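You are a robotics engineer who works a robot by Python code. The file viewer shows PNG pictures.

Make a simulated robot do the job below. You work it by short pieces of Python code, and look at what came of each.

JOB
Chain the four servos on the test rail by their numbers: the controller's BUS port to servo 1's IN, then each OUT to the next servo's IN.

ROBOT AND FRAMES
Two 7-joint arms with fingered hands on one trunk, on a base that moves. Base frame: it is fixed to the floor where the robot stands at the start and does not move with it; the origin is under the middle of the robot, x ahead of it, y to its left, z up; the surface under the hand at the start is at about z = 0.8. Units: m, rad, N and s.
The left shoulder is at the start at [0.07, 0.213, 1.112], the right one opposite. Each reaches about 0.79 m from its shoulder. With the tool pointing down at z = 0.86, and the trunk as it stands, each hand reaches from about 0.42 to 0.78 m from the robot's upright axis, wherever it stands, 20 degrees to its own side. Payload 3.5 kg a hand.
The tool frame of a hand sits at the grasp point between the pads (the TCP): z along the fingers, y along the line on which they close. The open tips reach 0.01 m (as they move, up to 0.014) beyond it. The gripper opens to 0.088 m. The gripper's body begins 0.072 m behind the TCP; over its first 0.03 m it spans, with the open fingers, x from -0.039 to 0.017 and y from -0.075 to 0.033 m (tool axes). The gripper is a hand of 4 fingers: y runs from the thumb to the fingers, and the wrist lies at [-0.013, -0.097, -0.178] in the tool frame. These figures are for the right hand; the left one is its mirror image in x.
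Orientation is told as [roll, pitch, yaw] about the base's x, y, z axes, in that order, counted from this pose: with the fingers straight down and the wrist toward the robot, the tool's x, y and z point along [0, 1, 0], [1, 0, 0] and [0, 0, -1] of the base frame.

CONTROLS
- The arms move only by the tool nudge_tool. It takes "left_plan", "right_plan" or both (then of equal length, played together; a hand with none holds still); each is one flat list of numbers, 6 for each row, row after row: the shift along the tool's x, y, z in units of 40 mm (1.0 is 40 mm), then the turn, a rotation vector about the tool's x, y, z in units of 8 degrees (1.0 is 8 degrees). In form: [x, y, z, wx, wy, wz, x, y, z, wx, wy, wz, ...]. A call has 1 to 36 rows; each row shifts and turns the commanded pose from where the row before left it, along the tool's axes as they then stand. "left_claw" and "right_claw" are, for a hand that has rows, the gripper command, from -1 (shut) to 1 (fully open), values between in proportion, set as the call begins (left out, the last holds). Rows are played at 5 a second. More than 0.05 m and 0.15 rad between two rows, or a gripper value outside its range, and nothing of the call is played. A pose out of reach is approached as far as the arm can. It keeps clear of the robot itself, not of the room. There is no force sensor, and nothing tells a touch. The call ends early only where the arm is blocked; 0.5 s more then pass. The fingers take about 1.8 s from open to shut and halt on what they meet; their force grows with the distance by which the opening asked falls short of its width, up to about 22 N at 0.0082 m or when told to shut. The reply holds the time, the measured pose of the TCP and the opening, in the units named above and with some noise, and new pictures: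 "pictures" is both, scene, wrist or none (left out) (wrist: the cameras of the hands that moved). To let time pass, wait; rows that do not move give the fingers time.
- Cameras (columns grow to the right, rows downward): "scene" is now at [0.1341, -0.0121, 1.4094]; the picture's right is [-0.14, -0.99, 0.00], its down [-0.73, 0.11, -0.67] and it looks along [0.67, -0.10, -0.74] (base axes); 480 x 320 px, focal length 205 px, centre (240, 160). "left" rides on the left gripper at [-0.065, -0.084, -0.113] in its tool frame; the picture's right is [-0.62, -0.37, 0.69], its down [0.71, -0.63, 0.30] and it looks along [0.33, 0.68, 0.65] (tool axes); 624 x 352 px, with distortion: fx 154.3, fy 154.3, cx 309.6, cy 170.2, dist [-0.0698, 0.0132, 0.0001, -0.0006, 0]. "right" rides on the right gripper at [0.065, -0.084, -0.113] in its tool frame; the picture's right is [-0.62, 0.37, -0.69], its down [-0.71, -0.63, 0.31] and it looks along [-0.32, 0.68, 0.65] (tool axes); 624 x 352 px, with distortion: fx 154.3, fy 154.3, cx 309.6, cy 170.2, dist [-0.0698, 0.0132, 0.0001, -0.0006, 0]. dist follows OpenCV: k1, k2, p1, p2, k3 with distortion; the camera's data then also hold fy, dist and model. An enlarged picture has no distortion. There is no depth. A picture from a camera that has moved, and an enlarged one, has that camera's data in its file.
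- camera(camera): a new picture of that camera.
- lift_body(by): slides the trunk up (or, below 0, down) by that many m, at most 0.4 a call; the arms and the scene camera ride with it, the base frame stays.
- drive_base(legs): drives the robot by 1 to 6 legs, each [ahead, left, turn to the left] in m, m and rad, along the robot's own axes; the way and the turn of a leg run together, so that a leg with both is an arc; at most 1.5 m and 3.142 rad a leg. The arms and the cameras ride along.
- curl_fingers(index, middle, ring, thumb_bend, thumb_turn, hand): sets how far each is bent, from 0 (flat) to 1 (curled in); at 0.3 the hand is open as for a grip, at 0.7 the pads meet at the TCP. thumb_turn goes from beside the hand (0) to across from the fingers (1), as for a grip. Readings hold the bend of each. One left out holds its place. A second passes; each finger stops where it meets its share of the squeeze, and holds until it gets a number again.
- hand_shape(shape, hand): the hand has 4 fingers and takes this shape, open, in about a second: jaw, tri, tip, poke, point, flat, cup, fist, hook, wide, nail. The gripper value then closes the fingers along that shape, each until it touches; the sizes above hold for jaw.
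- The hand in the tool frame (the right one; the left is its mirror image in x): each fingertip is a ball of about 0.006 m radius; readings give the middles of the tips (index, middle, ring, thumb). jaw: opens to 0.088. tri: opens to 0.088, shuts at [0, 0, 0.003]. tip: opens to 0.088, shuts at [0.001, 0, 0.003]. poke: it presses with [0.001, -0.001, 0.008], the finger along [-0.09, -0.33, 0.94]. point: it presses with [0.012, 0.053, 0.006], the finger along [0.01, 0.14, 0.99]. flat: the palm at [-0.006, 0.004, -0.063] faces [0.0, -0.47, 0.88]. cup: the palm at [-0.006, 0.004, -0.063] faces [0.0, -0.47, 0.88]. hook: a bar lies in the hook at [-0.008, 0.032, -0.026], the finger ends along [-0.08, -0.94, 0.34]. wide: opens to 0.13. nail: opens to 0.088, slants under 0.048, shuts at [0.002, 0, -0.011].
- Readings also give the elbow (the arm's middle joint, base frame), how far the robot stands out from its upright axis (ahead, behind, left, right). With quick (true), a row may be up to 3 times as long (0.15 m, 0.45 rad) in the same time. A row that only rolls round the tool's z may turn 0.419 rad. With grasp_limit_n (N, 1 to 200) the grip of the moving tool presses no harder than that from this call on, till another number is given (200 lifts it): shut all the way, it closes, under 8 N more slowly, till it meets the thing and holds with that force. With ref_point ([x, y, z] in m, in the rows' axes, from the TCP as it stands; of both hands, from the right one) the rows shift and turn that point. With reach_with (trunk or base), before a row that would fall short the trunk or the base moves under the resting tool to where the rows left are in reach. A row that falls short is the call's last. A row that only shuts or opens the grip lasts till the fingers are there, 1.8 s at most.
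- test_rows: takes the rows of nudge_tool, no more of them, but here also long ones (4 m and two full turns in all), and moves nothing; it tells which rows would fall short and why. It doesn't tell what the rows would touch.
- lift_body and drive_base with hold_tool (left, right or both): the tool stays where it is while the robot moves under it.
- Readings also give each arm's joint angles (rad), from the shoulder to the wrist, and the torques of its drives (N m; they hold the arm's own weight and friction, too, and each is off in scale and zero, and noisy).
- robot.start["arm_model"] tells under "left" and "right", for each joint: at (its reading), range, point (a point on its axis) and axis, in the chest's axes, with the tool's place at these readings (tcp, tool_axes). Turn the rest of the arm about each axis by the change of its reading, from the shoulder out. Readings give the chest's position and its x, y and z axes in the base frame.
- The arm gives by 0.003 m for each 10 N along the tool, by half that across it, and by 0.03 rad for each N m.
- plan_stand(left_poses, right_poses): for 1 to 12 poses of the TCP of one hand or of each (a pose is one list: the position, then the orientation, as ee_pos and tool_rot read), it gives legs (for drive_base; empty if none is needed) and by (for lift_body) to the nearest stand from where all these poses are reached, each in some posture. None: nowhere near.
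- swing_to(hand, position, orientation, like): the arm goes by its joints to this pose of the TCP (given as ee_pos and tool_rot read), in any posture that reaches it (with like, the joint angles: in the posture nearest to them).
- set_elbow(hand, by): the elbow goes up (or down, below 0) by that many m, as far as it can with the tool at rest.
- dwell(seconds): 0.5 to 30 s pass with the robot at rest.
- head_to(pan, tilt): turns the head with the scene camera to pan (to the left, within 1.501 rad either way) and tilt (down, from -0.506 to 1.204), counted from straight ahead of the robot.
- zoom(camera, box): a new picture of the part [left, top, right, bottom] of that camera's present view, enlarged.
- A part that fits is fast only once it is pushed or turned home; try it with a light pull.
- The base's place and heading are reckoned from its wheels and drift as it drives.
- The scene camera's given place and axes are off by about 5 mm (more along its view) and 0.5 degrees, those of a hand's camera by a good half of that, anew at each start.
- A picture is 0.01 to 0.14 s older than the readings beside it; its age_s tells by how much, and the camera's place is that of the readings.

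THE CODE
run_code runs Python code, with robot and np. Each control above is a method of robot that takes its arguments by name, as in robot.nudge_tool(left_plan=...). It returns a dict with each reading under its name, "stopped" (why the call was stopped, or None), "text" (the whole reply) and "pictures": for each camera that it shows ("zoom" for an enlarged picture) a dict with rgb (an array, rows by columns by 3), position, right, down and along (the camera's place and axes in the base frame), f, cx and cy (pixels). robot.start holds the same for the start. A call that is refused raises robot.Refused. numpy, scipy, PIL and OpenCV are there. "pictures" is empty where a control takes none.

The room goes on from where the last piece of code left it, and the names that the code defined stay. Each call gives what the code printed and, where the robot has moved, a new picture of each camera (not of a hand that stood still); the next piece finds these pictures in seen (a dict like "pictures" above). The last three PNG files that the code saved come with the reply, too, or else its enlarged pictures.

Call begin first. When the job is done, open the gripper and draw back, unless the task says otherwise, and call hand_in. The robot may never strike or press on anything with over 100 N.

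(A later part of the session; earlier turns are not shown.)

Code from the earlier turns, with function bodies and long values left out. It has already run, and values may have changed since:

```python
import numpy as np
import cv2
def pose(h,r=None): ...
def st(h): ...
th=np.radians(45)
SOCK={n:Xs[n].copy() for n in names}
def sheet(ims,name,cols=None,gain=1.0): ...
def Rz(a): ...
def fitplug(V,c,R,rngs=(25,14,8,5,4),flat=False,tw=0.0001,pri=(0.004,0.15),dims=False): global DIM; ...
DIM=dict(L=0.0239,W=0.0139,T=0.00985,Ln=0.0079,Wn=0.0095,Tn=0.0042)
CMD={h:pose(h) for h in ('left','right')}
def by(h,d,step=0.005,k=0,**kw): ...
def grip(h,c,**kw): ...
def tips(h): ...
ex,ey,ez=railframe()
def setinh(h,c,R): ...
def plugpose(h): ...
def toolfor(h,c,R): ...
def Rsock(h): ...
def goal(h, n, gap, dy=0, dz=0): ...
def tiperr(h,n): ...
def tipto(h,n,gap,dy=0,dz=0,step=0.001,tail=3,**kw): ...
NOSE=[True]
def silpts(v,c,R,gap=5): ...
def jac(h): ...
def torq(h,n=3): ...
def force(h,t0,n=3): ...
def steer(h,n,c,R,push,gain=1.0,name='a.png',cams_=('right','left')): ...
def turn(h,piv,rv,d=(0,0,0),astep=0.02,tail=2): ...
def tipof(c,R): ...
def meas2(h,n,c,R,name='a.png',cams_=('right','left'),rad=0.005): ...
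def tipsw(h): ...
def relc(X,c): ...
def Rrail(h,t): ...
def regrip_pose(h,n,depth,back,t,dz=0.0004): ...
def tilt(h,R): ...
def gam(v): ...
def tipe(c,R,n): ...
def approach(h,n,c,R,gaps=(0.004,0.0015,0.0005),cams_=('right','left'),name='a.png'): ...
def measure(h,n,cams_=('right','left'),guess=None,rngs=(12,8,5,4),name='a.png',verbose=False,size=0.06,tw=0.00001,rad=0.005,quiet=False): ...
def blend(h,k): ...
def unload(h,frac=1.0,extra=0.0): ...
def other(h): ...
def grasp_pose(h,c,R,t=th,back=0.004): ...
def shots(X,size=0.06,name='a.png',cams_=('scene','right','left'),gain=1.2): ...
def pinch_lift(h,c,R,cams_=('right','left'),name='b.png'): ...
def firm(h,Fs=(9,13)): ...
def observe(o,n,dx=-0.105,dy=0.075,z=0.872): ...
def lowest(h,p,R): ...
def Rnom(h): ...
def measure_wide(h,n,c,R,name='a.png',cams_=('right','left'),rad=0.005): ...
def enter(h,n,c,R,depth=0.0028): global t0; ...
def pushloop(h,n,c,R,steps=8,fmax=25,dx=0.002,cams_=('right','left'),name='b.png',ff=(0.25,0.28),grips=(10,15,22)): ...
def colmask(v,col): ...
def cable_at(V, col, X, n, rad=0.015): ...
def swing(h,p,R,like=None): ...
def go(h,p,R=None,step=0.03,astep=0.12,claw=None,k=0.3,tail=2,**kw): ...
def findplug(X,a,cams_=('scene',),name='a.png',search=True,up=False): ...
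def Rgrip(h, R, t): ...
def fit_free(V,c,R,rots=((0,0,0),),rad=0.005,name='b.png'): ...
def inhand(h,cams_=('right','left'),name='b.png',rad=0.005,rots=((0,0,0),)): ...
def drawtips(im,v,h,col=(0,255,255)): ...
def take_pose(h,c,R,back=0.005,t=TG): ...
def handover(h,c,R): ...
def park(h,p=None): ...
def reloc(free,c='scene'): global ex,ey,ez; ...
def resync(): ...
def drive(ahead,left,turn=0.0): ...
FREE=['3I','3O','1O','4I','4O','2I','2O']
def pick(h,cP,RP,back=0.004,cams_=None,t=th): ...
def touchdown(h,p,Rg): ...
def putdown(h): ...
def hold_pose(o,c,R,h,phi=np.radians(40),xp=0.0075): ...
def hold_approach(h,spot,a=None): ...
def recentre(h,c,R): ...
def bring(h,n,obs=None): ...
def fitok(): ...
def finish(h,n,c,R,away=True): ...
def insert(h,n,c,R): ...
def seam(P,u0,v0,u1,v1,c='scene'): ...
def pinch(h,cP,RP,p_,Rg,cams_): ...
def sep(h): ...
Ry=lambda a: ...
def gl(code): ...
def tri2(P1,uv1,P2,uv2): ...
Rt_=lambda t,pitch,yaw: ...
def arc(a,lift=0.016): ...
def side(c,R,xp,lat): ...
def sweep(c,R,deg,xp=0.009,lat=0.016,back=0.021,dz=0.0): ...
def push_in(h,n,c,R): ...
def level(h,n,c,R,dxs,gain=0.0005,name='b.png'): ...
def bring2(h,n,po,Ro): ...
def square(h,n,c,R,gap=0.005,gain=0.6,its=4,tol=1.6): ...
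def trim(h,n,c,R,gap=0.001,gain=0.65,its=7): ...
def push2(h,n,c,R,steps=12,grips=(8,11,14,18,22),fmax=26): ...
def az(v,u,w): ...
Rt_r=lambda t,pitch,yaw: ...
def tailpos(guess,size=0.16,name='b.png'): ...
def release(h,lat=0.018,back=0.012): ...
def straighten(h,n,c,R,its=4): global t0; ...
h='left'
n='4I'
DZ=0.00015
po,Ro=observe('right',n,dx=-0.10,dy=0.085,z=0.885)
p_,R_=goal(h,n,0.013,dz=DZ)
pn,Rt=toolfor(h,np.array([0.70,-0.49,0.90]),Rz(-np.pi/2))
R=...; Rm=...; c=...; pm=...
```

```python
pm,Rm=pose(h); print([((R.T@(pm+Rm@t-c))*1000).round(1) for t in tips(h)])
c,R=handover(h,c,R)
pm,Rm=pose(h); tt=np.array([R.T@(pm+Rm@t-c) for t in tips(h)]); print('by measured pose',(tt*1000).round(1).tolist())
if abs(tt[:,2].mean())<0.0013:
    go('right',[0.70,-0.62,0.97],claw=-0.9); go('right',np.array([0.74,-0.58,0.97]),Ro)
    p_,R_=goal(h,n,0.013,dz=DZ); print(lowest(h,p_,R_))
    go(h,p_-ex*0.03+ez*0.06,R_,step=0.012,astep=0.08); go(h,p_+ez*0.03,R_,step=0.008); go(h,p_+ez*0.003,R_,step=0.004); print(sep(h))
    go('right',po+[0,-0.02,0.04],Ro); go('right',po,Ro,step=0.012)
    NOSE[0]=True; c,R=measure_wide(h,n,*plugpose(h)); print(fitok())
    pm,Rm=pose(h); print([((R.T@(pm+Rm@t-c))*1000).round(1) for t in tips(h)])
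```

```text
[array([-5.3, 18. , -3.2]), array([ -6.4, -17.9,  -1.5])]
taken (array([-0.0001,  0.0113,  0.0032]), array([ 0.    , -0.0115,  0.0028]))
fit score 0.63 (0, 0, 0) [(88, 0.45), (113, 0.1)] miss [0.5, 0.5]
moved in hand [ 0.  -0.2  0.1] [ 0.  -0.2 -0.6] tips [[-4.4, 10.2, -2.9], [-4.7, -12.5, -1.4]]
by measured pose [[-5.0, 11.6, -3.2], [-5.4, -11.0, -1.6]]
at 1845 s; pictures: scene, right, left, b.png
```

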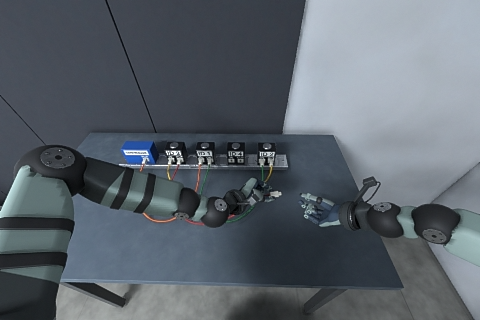

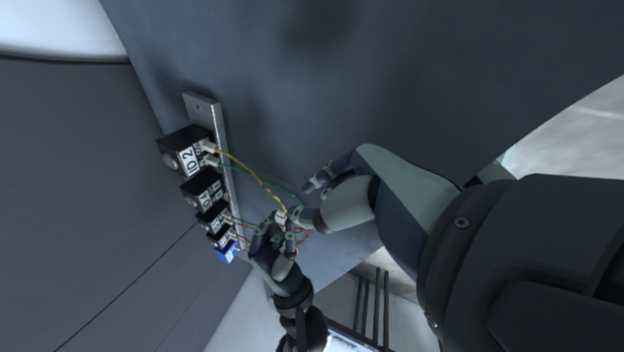

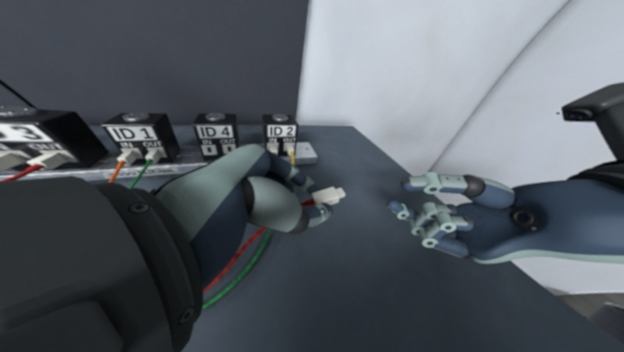

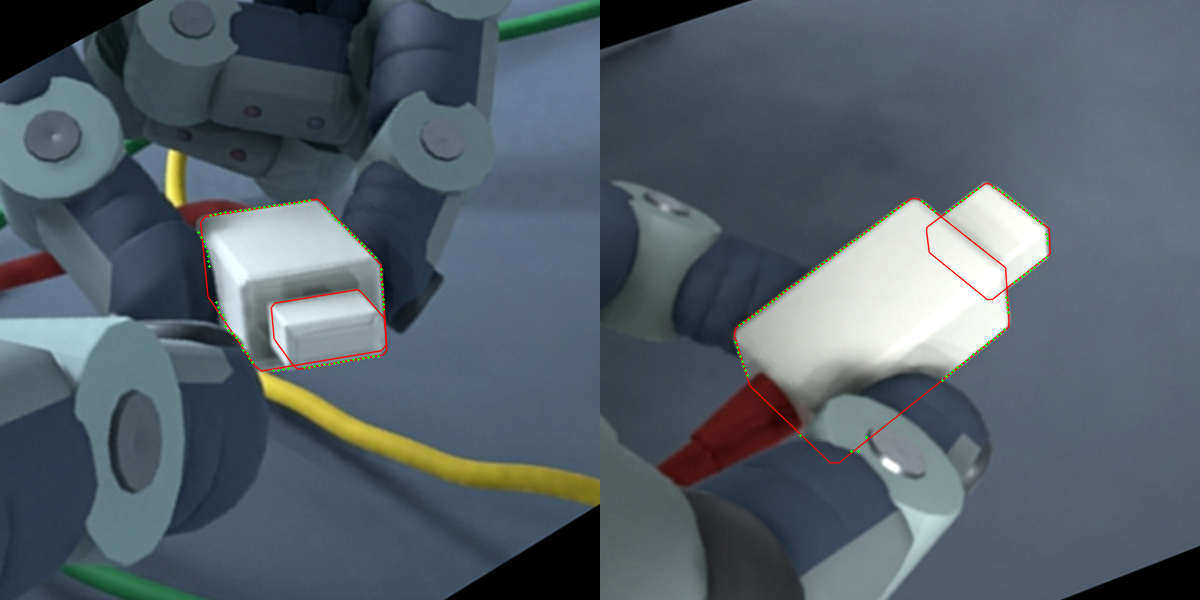

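```python
c,R=hold_approach(h,[0.69,-0.51,0.90],[0,-1])
good=all(q[0]>45 and q[1]<1 for q in fitplug.q); print(good)
if good:
    c,R=recentre(h,c,R)
    for i in range(8):
        pm,Rm=pose(h); tt=np.array([R.T@(pm+Rm@t-c) for t in tips(h)]); print('by measured pose',(tt*1000).round(1).tolist())
        e=np.array([-0.005,0,-0.0004])-tt.mean(0)
        if abs(e[2])<0.0006 and abs(e[0])<0.0012 and abs(e[1])<0.0012: print('centred'); break
        by(h,R@e*0.6+R[:,2]*0.003,step=0.003,tail=1); by(h,-R[:,2]*0.003,step=0.002,tail=3); c,R=inhand('right',cams_=('left','right'))
```

```text
every row is in reach
fit score 0.53 (0, 0, 0) [(69, 0.44), (113, 0.02)] miss [0.3, 0.3]
moved in hand [0.4 0.9 0. ] [ 0.8 -2.3 -2.1] tips [[-5.3, 9.0, -2.8], [-4.7, -13.6, -1.0]]
fit score 0.55 (0, 0, 0) [(80, 0.39), (93, 0.1)] miss [0.1, 0.1]
moved in hand [-0.7  0.1 -0.5] [-0.8 -1.7 -1. ] tips [[-4.8, 8.9, -2.1], [-3.8, -13.8, -0.6]]
holder tips [[7.5, 0.7, -16.6], [8.5, 0.7, 17.1]]
True
holder (array([0.0007, 0.0086, 0.0032]), array([ 0.0006, -0.0101,  0.0011]))
fit score 0.46 (0, -5, 0) [(99, 0.04), (56, 0.15)] miss [1.3, 1.3]
moved in hand [ 0.8 -1.2  0.1] [1.5 0.5 3. ] tips [[5.8, 1.0, -9.1], [7.7, -0.2, 9.6]]
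fit score 0.51 (0, 0, 0) [(107, 0.14), (57, 0.06)] miss [0.6, 0.6]
moved in hand [-0.4 -0.5 -0.1] [-0.1 -0.4 -0.3] tips [[6.1, 1.6, -9.0], [8.1, 0.3, 9.7]]
taker tips [[-4.8, 19.2, 0.4], [-5.0, -18.0, -0.2]]
by measured pose [[-5.7, 19.1, 0.7], [-5.8, -18.1, 0.0]]
fit score 0.50 (0, 0, 0) [(108, 0.06), (56, 0.09)] miss [1.1, 1.1]
moved in hand [0.1 0.3 0.5] [0.3 0.4 0.5] tips [[6.1, 1.2, -9.5], [8.0, -0.0, 9.2]]
by measured pose [[-4.0, 18.1, -1.2], [-4.4, -19.1, -1.7]]
fit score 0.50 (0, 0, 0) [(108, 0.1), (56, 0.12)] miss [0.5, 0.5]
moved in hand [-0.1 -0.5 -0.2] [-0.3  0.   0.1] tips [[6.2, 1.7, -9.2], [8.1, 0.5, 9.5]]
by measured pose [[-5.7, 19.4, 0.2], [-6.1, -17.8, -0.4]]
centred
at 1864 s; pictures: scene, right, left, a.png, b.png
```

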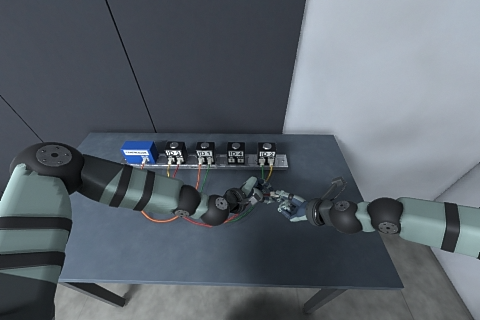

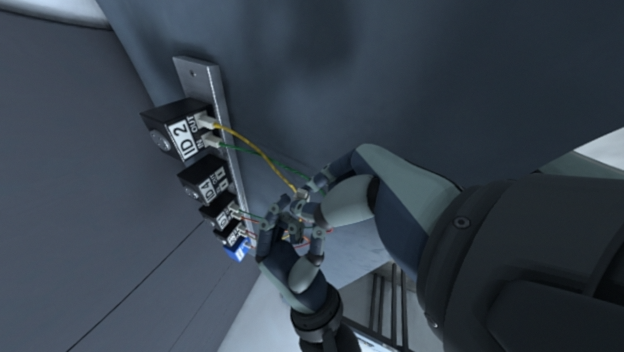

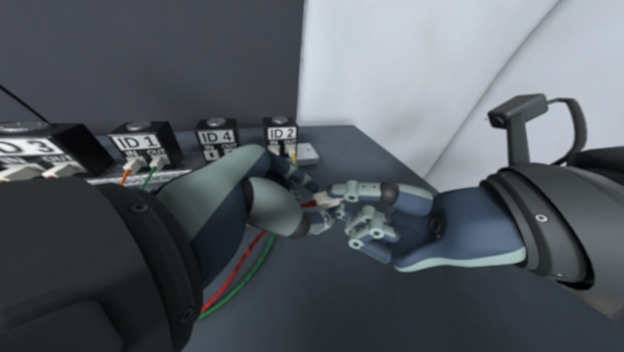

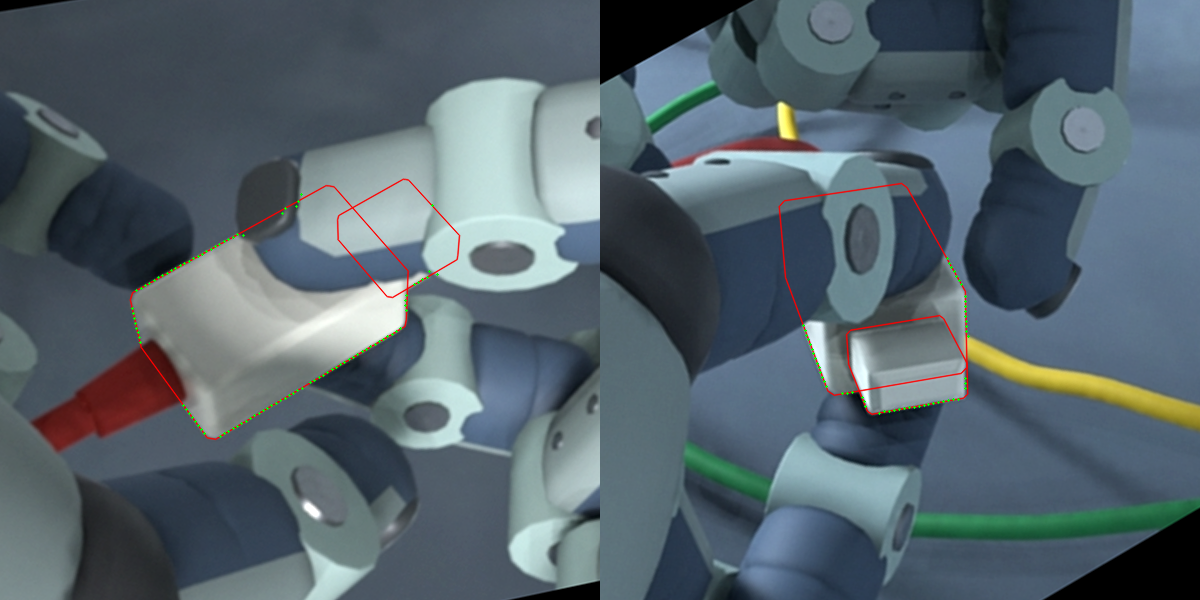

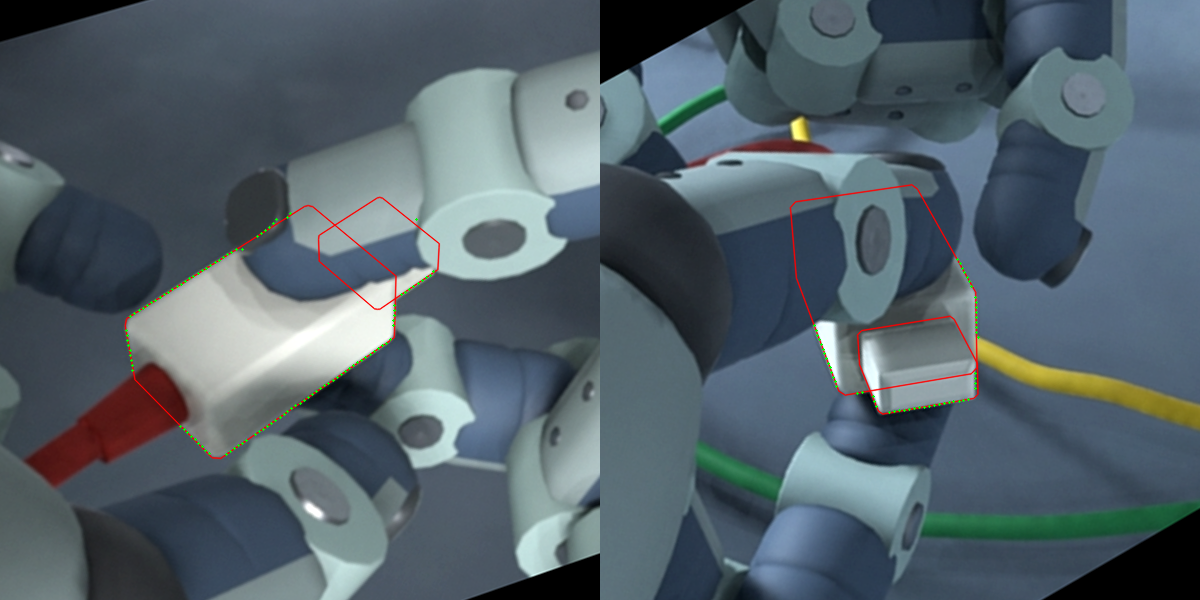

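```python
c,R=handover(h,c,R)
pm,Rm=pose(h); tt=np.array([R.T@(pm+Rm@t-c) for t in tips(h)]); print('by measured pose',(tt*1000).round(1).tolist())
if abs(tt[:,2].mean())<0.0013:
    go('right',[0.70,-0.62,0.97],claw=-0.9); go('right',np.array([0.74,-0.58,0.97]),Ro)
    p_,R_=goal(h,n,0.013,dz=DZ); print(lowest(h,p_,R_))
    go(h,p_-ex*0.03+ez*0.06,R_,step=0.012,astep=0.08); go(h,p_+ez*0.03,R_,step=0.008); go(h,p_+ez*0.003,R_,step=0.004); print(sep(h))
    go('right',po+[0,-0.02,0.04],Ro); go('right',po,Ro,step=0.012)
    NOSE[0]=True; c,R=measure_wide(h,n,*plugpose(h)); print(fitok())
    pm,Rm=pose(h); print([((R.T@(pm+Rm@t-c))*1000).round(1) for t in tips(h)])
```

```text
taken (array([0.0002, 0.0113, 0.0043]), array([ 0.0001, -0.011 ,  0.0032]))
fit score 0.58 (0, 0, 0) [(76, 0.07), (105, 0.43)] miss [0.2, 0.2]
moved in hand [ 0.2  0.9 -0.6] [-0.5 -2.  -0.4] tips [[-4.4, 11.4, 0.0], [-5.2, -11.1, 0.3]]
by measured pose [[-5.5, 11.5, -0.1], [-6.2, -11.0, 0.1]]
(np.float64(0.81), array([ 0.808, -0.253,  0.931]))
22.5
tip gap 12.15 dy -1.12 dz 4.71 mm | roll 0.5 pitch -2.3 yaw -0.9 deg
True
[array([-6.6, 10.4,  0.2]), array([ -6.5, -12.1,   0.7])]
at 1886 s; pictures: scene, right, left, b.png, a.png
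```

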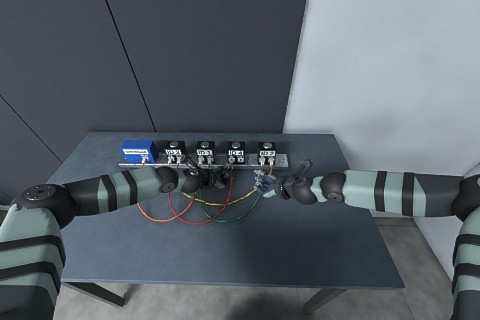

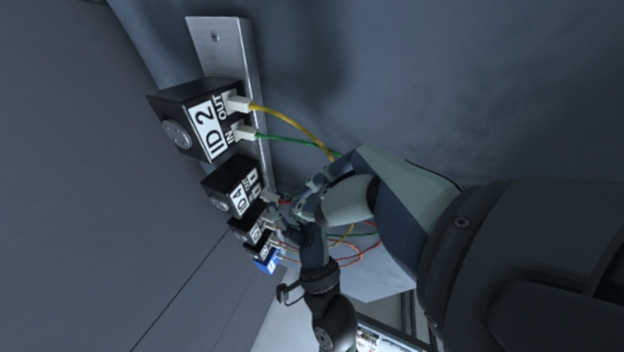

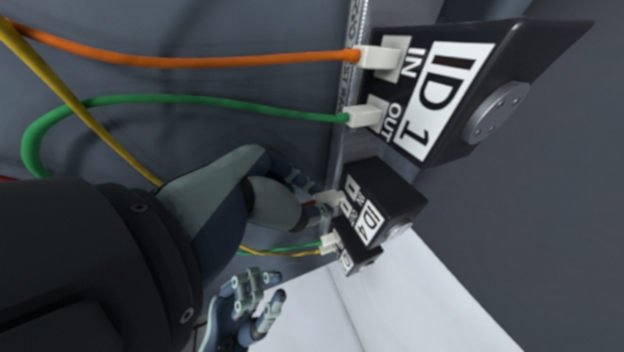

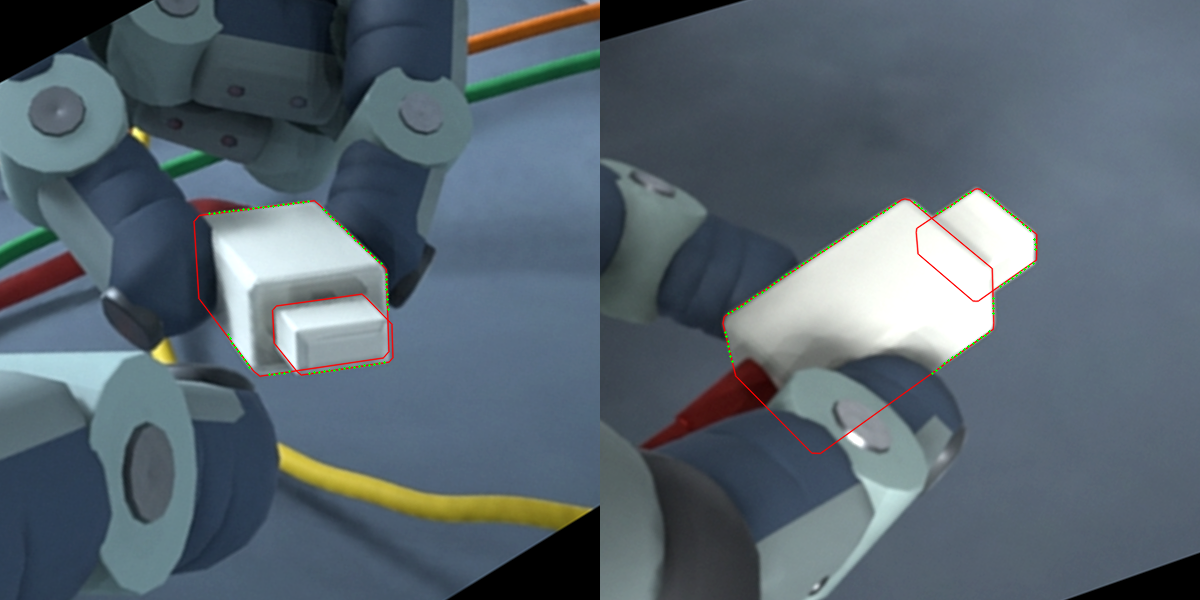

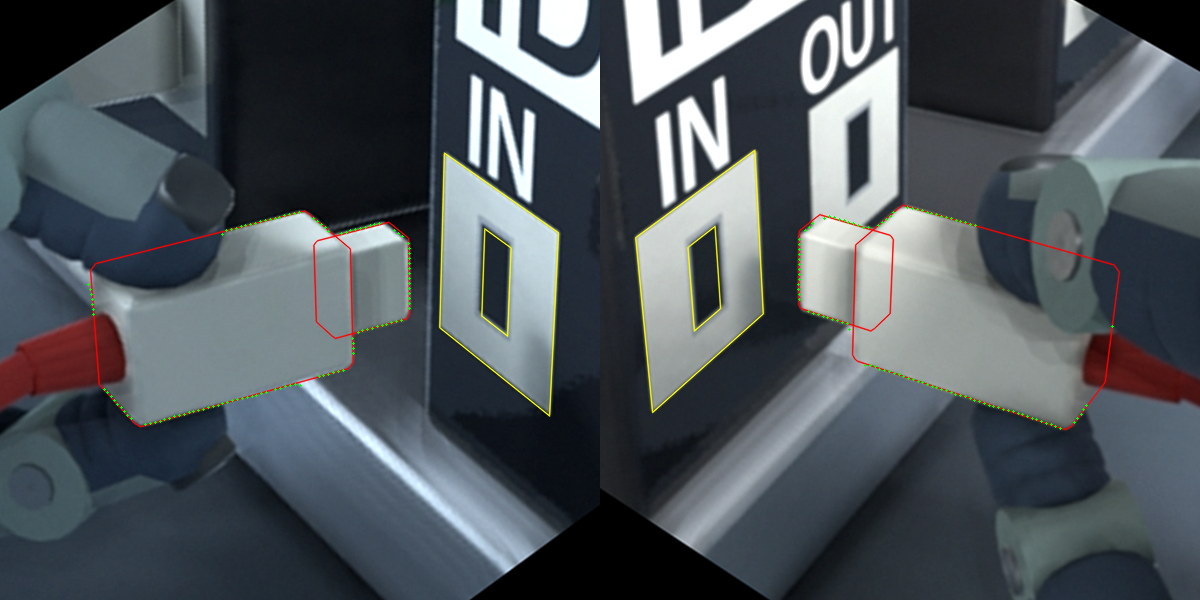

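```python
c,R=square(h,n,c,R,gap=0.005,gain=0.7)
c,R,ok=trim(h,n,c,R); print(ok,tilt(h,R))
if ok and tilt(h,R)<3: c,R=enter(h,n,c,R)
```

```text
tip gap 7.44 dy 0.82 dz 0.69 mm | roll 1.0 pitch -0.6 yaw 0.0 deg
   tips (array([0.0002, 0.0113, 0.0043]), array([ 0.0004, -0.0112,  0.0033]))
tip gap 5.10 dy 0.61 dz -0.37 mm | roll 0.5 pitch -0.5 yaw -0.2 deg
   tips (array([0.0002, 0.0113, 0.0043]), array([ 0.0004, -0.0112,  0.0033]))
tip gap 1.23 dy -0.80 dz 1.01 mm | roll -0.5 pitch -0.7 yaw 0.0 deg
tip gap 1.12 dy 0.05 dz -0.01 mm | roll -0.2 pitch -0.6 yaw 0.0 deg
True 0.6572776284844422
F [ 3.9 -0.5 -0.4] tip gap -1.16 dy 0.04 dz 0.16 mm | roll -0.0 pitch -1.0 yaw 0.8 deg
at 1892 s; pictures: scene, right, left, b.png, a.png
```

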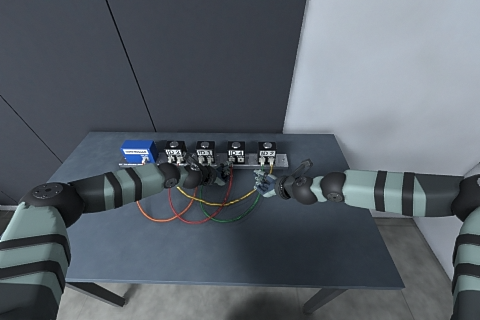

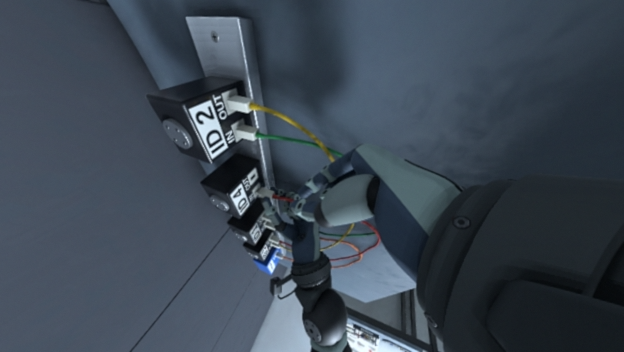

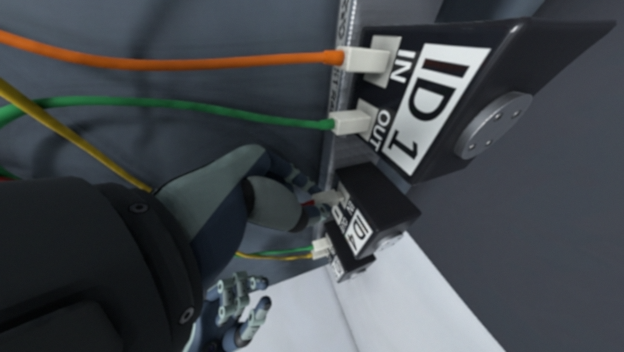

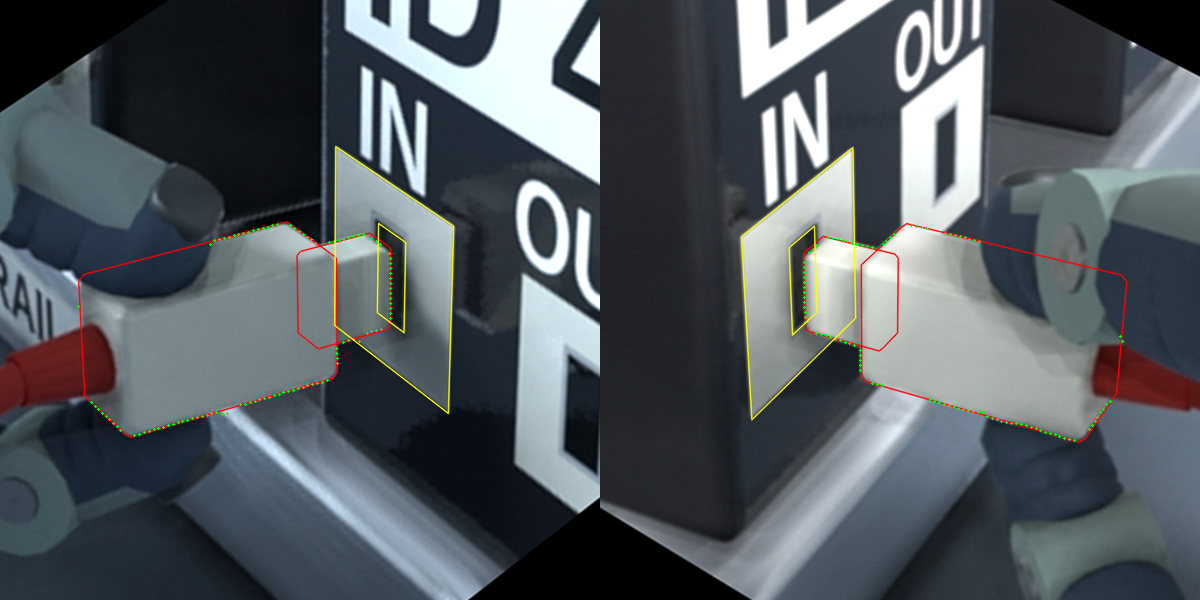

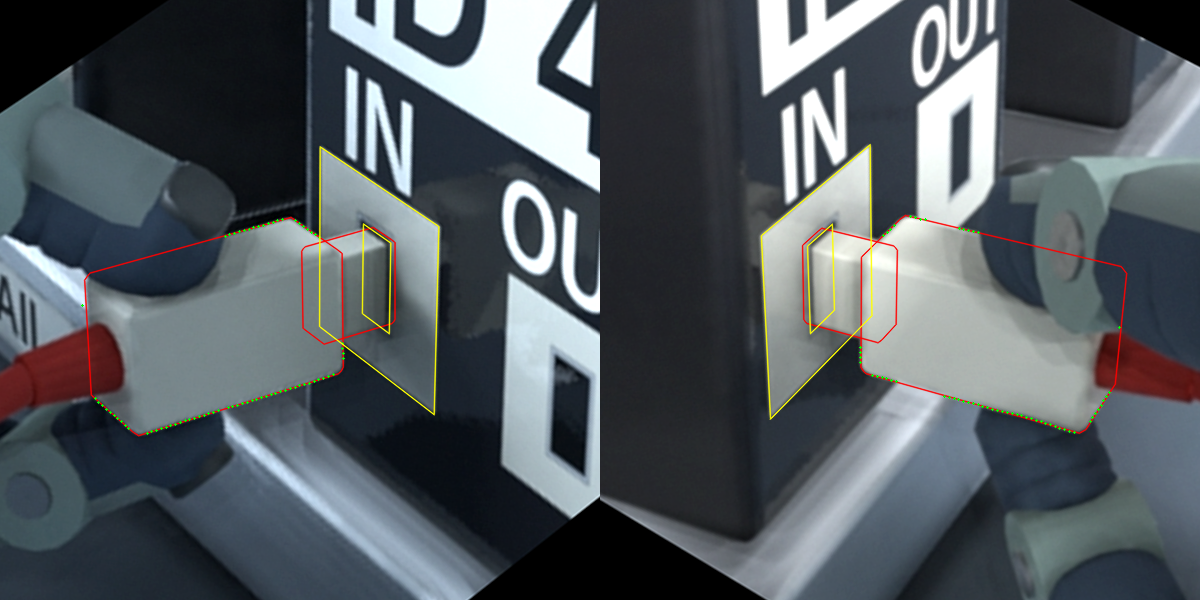

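```python
c,R,ok=push2(h,n,c,R,steps=14); print(ok)
```

```text
F [3.4 0.5 0.1] 20.6 tip gap -1.37 dy 0.12 dz 0.22 mm | roll 0.8 pitch -1.8 yaw -0.5 deg
F [4.4 0.3 1.1] 19.7 tip gap -1.67 dy 0.08 dz 0.39 mm | roll 1.3 pitch -2.5 yaw -0.9 deg
F [6.2 0.1 1.7] 19.7 tip gap -2.01 dy 0.09 dz 0.58 mm | roll 2.0 pitch -2.0 yaw 0.8 deg
F [8.3 0.1 2.3] 20.8 tip gap -2.68 dy -0.01 dz 0.66 mm | roll 2.0 pitch -2.2 yaw -1.2 deg
F [11.1 -0.3  3.1] 21.4 tip gap -3.19 dy 0.18 dz 0.72 mm | roll 2.1 pitch -2.0 yaw -0.6 deg
F [12.  -0.5  4.1] 21.4 tip gap -3.53 dy 0.25 dz 0.68 mm | roll 2.0 pitch -1.9 yaw 0.2 deg
F [14.2 -1.3  4. ] 20.7 tip gap -3.71 dy 0.15 dz 0.70 mm | roll 2.8 pitch -1.2 yaw 0.1 deg
F [15.4 -0.2  5.1] 20.9 tip gap -3.90 dy 0.09 dz 0.69 mm | roll 3.7 pitch -0.8 yaw -0.5 deg
F [12.7  0.2  6.7] 18.6 tip gap -7.75 dy 0.21 dz 0.82 mm | roll 3.7 pitch 0.5 yaw -0.6 deg
True
at 1901 s; pictures: scene, left, b.png
```

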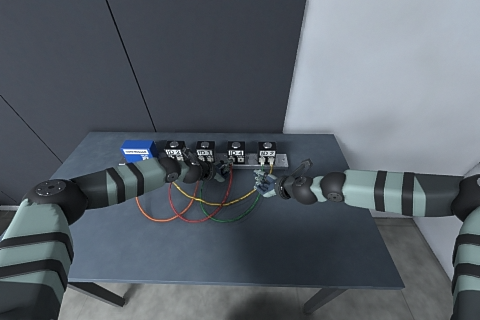

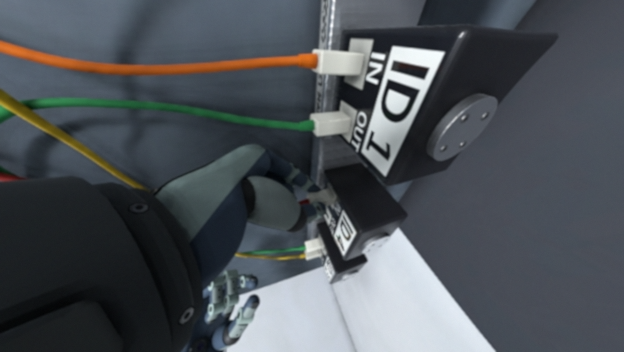

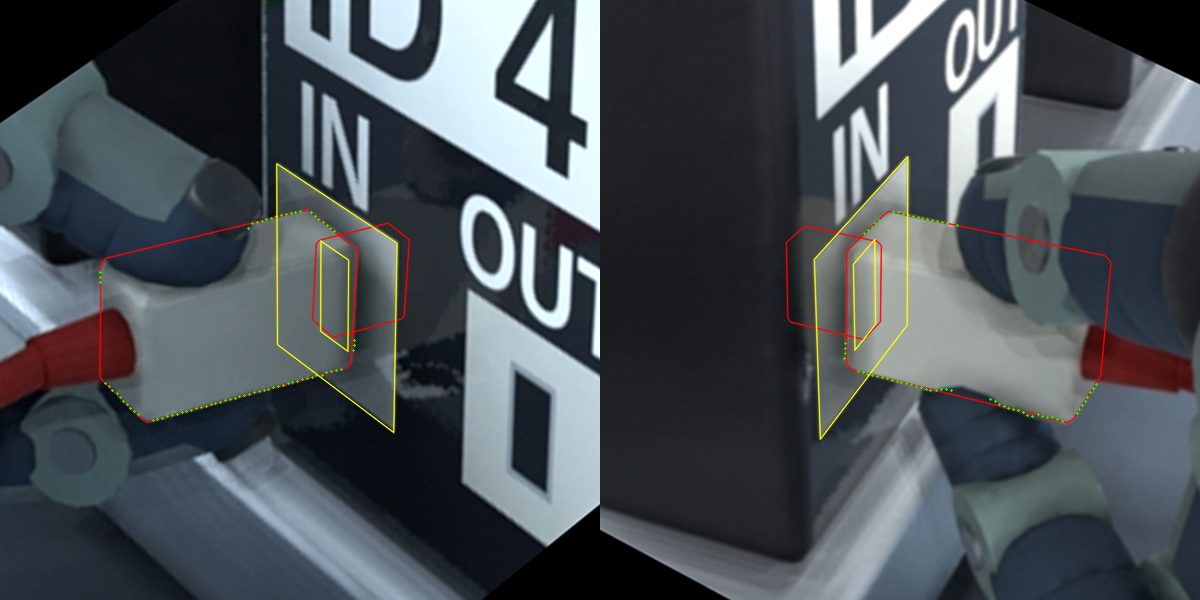

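```python
c,R,ok=finish(h,n,c,R,away=False); print(ok)
V_=shots(CMD[h][0]-ex*0.04+ey*0.02,0.2,'c.png',gain=1.3)
```

```text
press F [16.  -0.   4.4] tip gap -7.78 dy 0.01 dz 0.88 mm | roll 3.5 pitch -0.3 yaw -0.7 deg
unloaded F [1.7 2.1 3.2] tip gap -7.87 dy 0.11 dz 0.90 mm | roll 2.4 pitch -0.4 yaw -0.5 deg
pull F [-5.5  3.3  3. ] tip gap -7.54 dy -0.17 dz 0.81 mm | roll 1.9 pitch -0.1 yaw -3.1 deg
press again F [10.3  1.3  1.8] tip gap -7.77 dy 0.07 dz 0.77 mm | roll 5.4 pitch -1.1 yaw -1.2 deg
tip gap -7.44 dy 0.32 dz 0.62 mm | roll 1.0 pitch 0.1 yaw 0.1 deg
True
at 1916 s; pictures: scene, left, b.png, a.png, c.png
```

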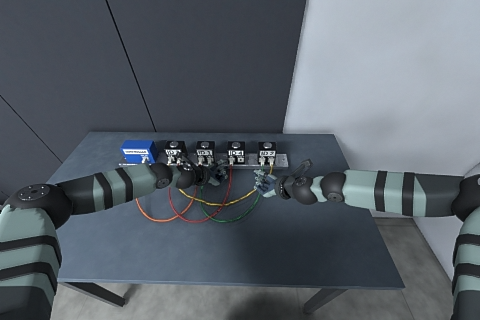

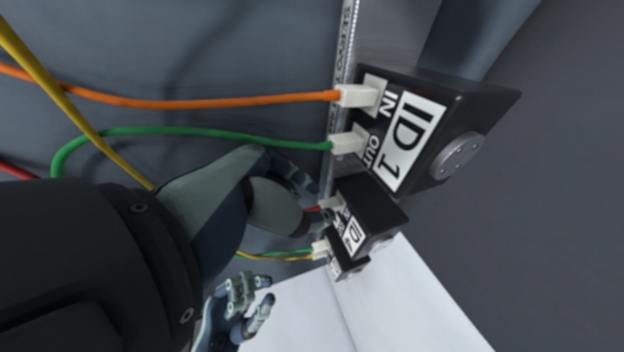

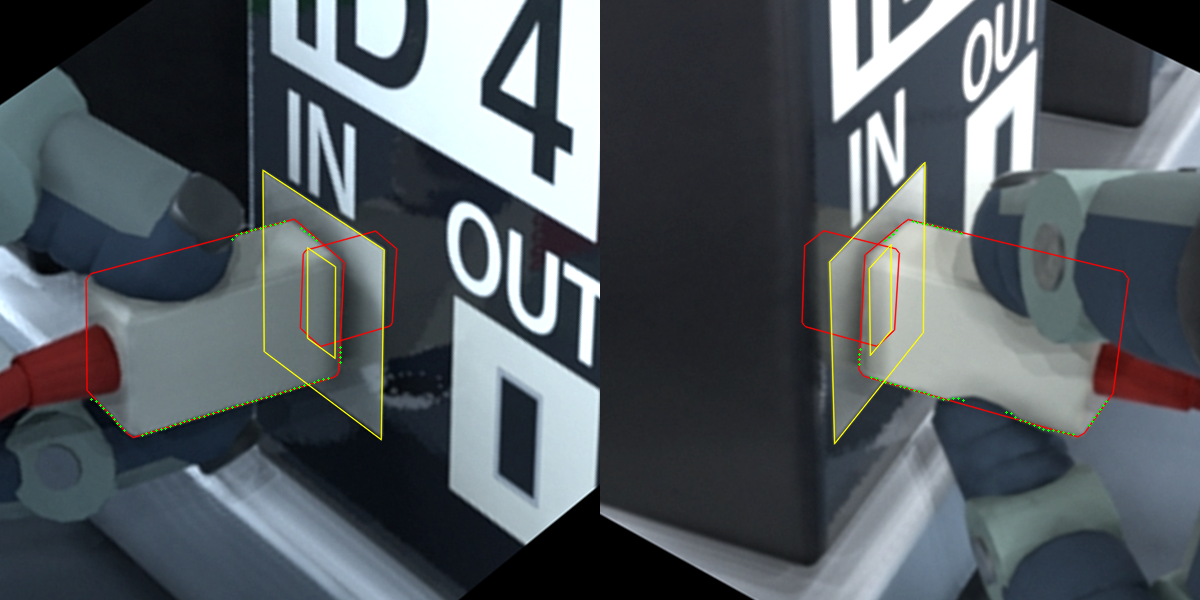

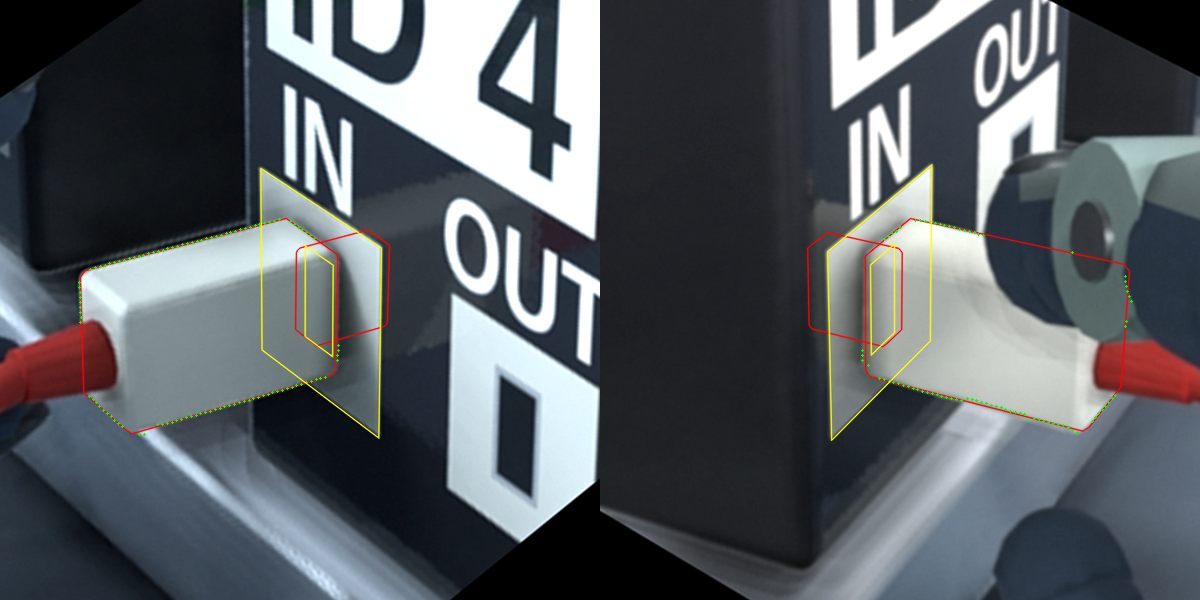

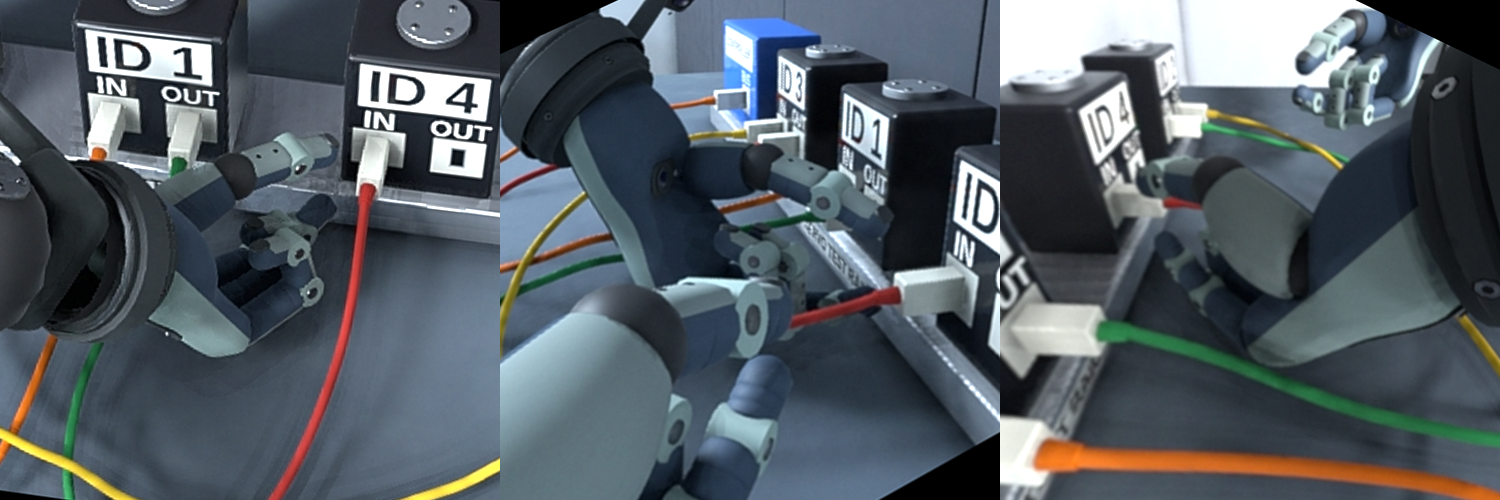

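```python
FREE.remove('4I')
by(h,ey*0.003+ez*0.03,step=0.006); by(h,ey*0.004-ex*0.005+ez*0.05,step=0.012,k=0.5)
grip('left',-0.9)
INS={'B':'right','1I':'left','1O':'right','2I':'left','2O':'right','3I':'right','3O':'right','4I':'left'}
def inspect_ports(ns,name):
    ims=[]
    mid=np.mean([SOCK[k] for k in ns],0)
    tg={}
    for o,sg in(('left',1),('right',-1)):
        tg[o]=(mid*[1,1,0]-ex*0.085+ey*sg*0.045+ez*0.915,Rrail(o,th))
    order=['left','right'] if tg['left'][0][1]>CMD['left'][0][1] else ['right','left']
    for o in order: go(o,*tg[o],step=0.02)
    NOSE[0]=False
    for k in ns:
        hh=INS[k]; print(k,end=' ')
        c_,R_=measure(hh,k,guess=(SOCK[k]-ex*(DIM['L']/2+0.0003)+ez*0.0006,Rsock(hh)),rngs=(12,8,5,4),rad=0.002,name='t.png',quiet=True)
        ims+= [cv2.resize(v['rgb'],(400,400),interpolation=cv2.INTER_AREA) for v in measure.V]
    return ims
by('right',[0,0,0.03],step=0.015)
A_=inspect_ports(['2I','2O'],'a.png'); B_=inspect_ports(['4I'],'a.png'); C_=inspect_ports(['1I','1O'],'a.png')
sheet(A_+C_+B_,'a.png',cols=4)
```

```text
2I tip gap -7.34 dy -0.05 dz 0.95 mm | roll 4.0 pitch -2.1 yaw 0.3 deg
2O tip gap -7.52 dy 0.03 dz 0.79 mm | roll -1.0 pitch -1.9 yaw -0.9 deg
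4I tip gap -7.71 dy -0.10 dz 0.73 mm | roll 2.1 pitch -0.9 yaw -1.3 deg
1I tip gap -7.52 dy -0.15 dz 0.75 mm | roll -0.7 pitch -1.0 yaw -1.7 deg
1O tip gap -7.81 dy 0.20 dz 0.68 mm | roll -1.6 pitch -0.1 yaw -0.1 deg
at 1933 s; pictures: scene, right, left, t.png, a.png
```

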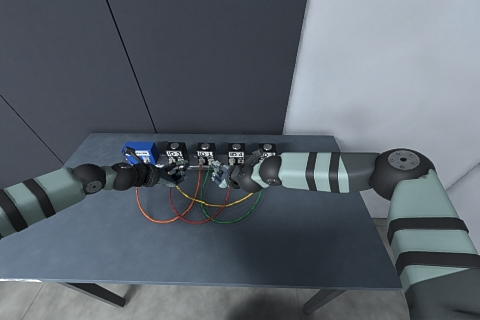

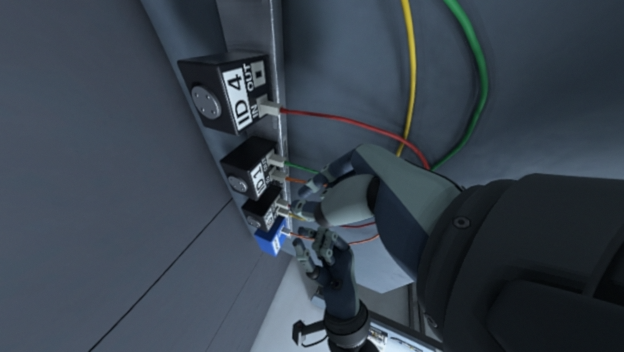

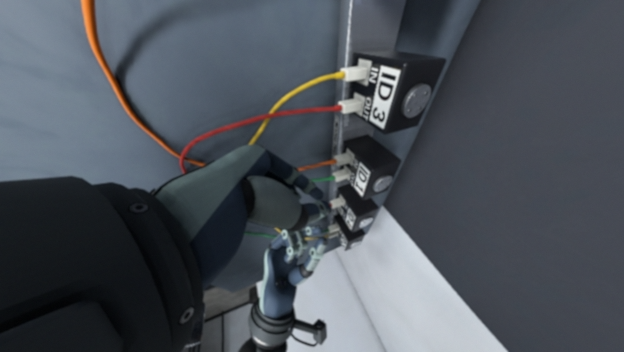

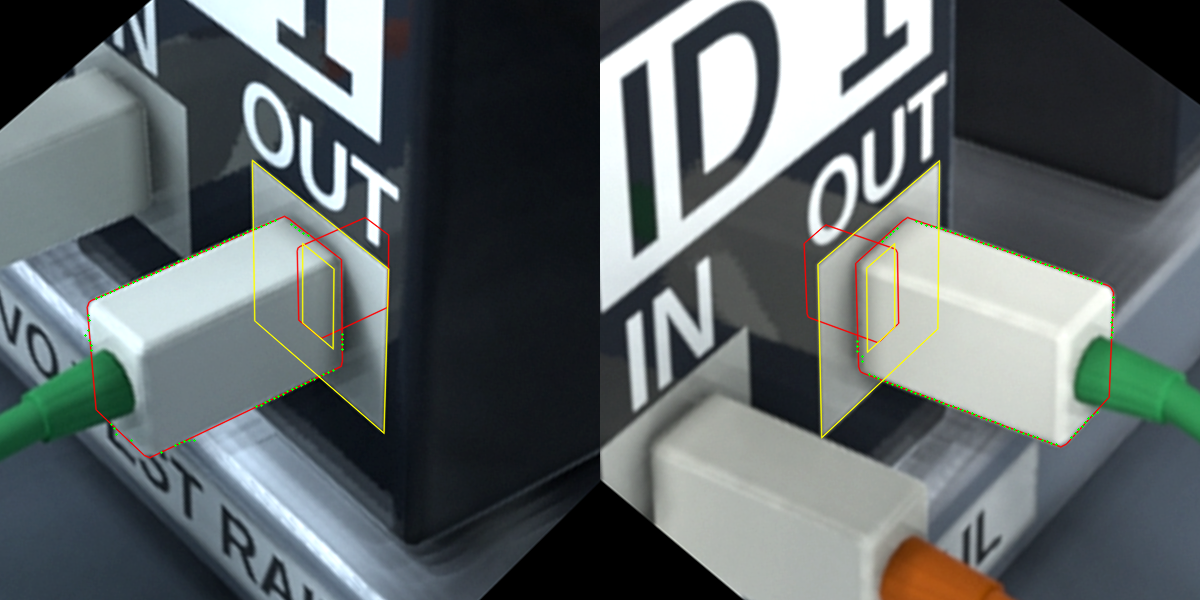

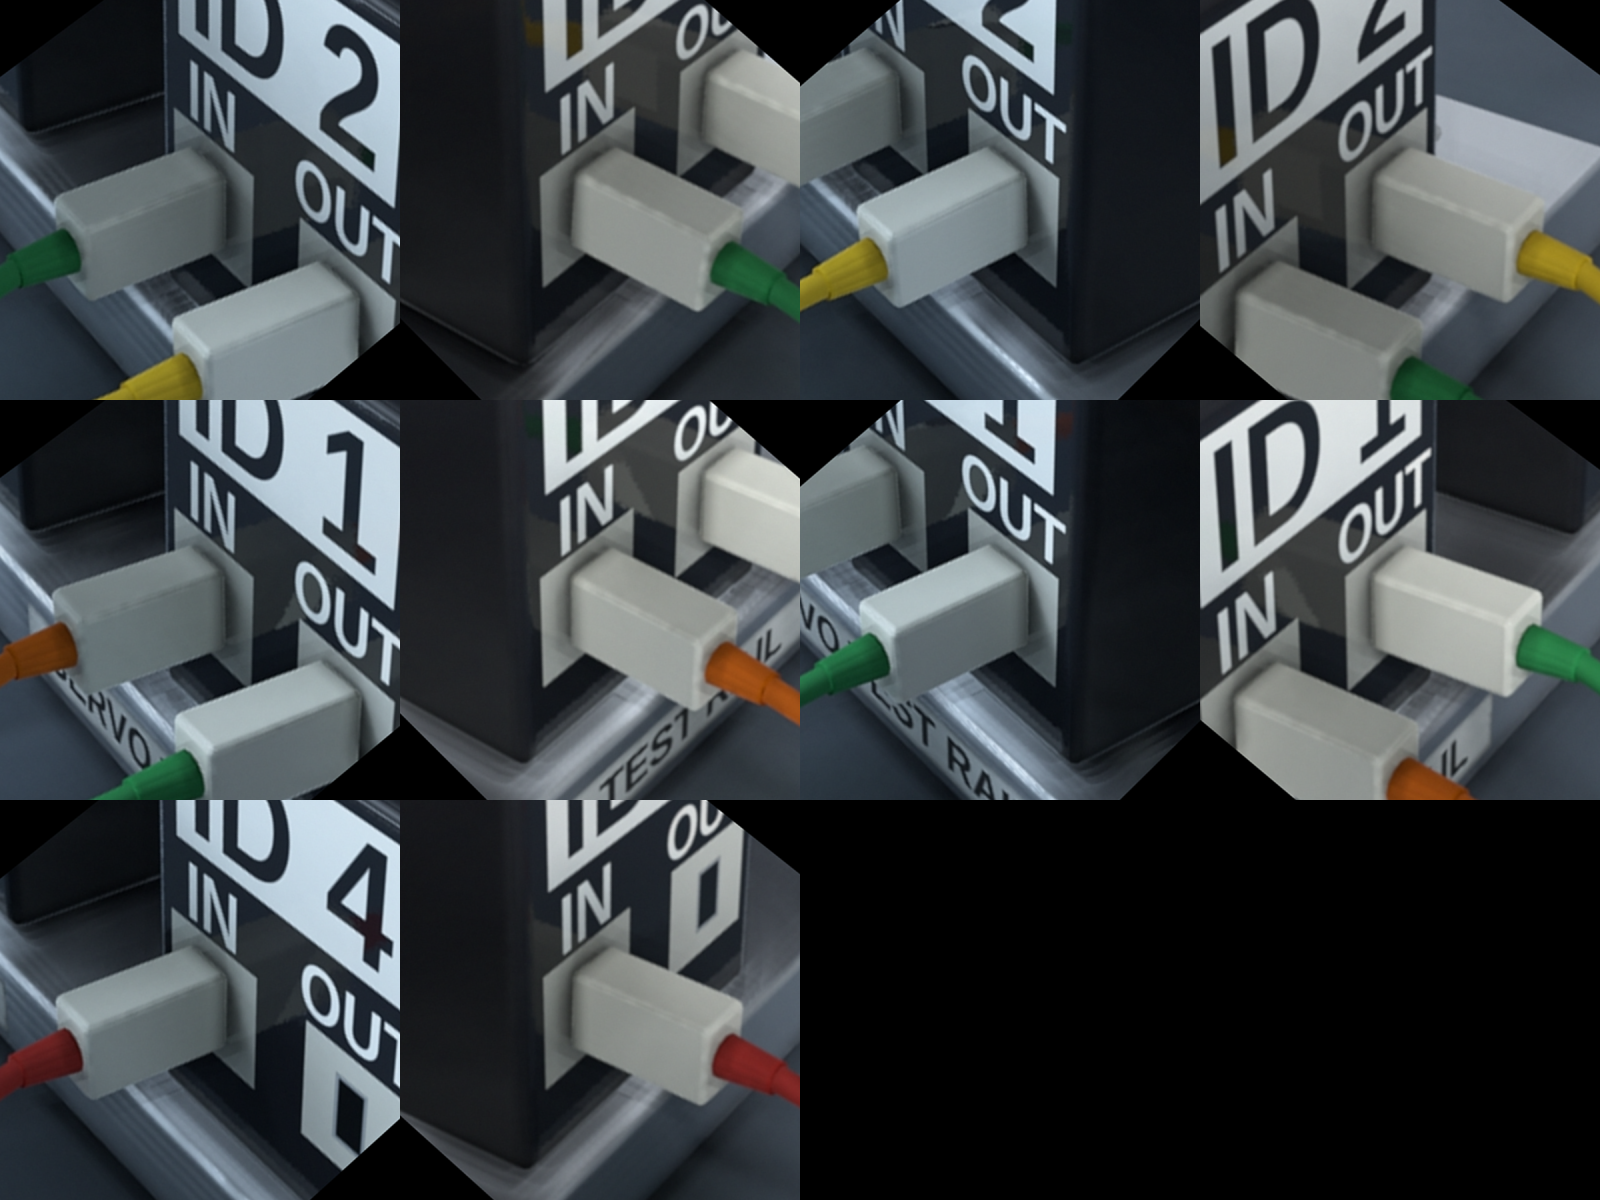

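```python
r = robot.camera(camera='scene')
print(r['text'][:1500])
from PIL import Image
Image.fromarray(np.asarray(r['pictures']['scene']['rgb']).astype('uint8')).resize((960,640)).save('s.png')
```

```text
taken
at 1933 s; pictures: s.png
```

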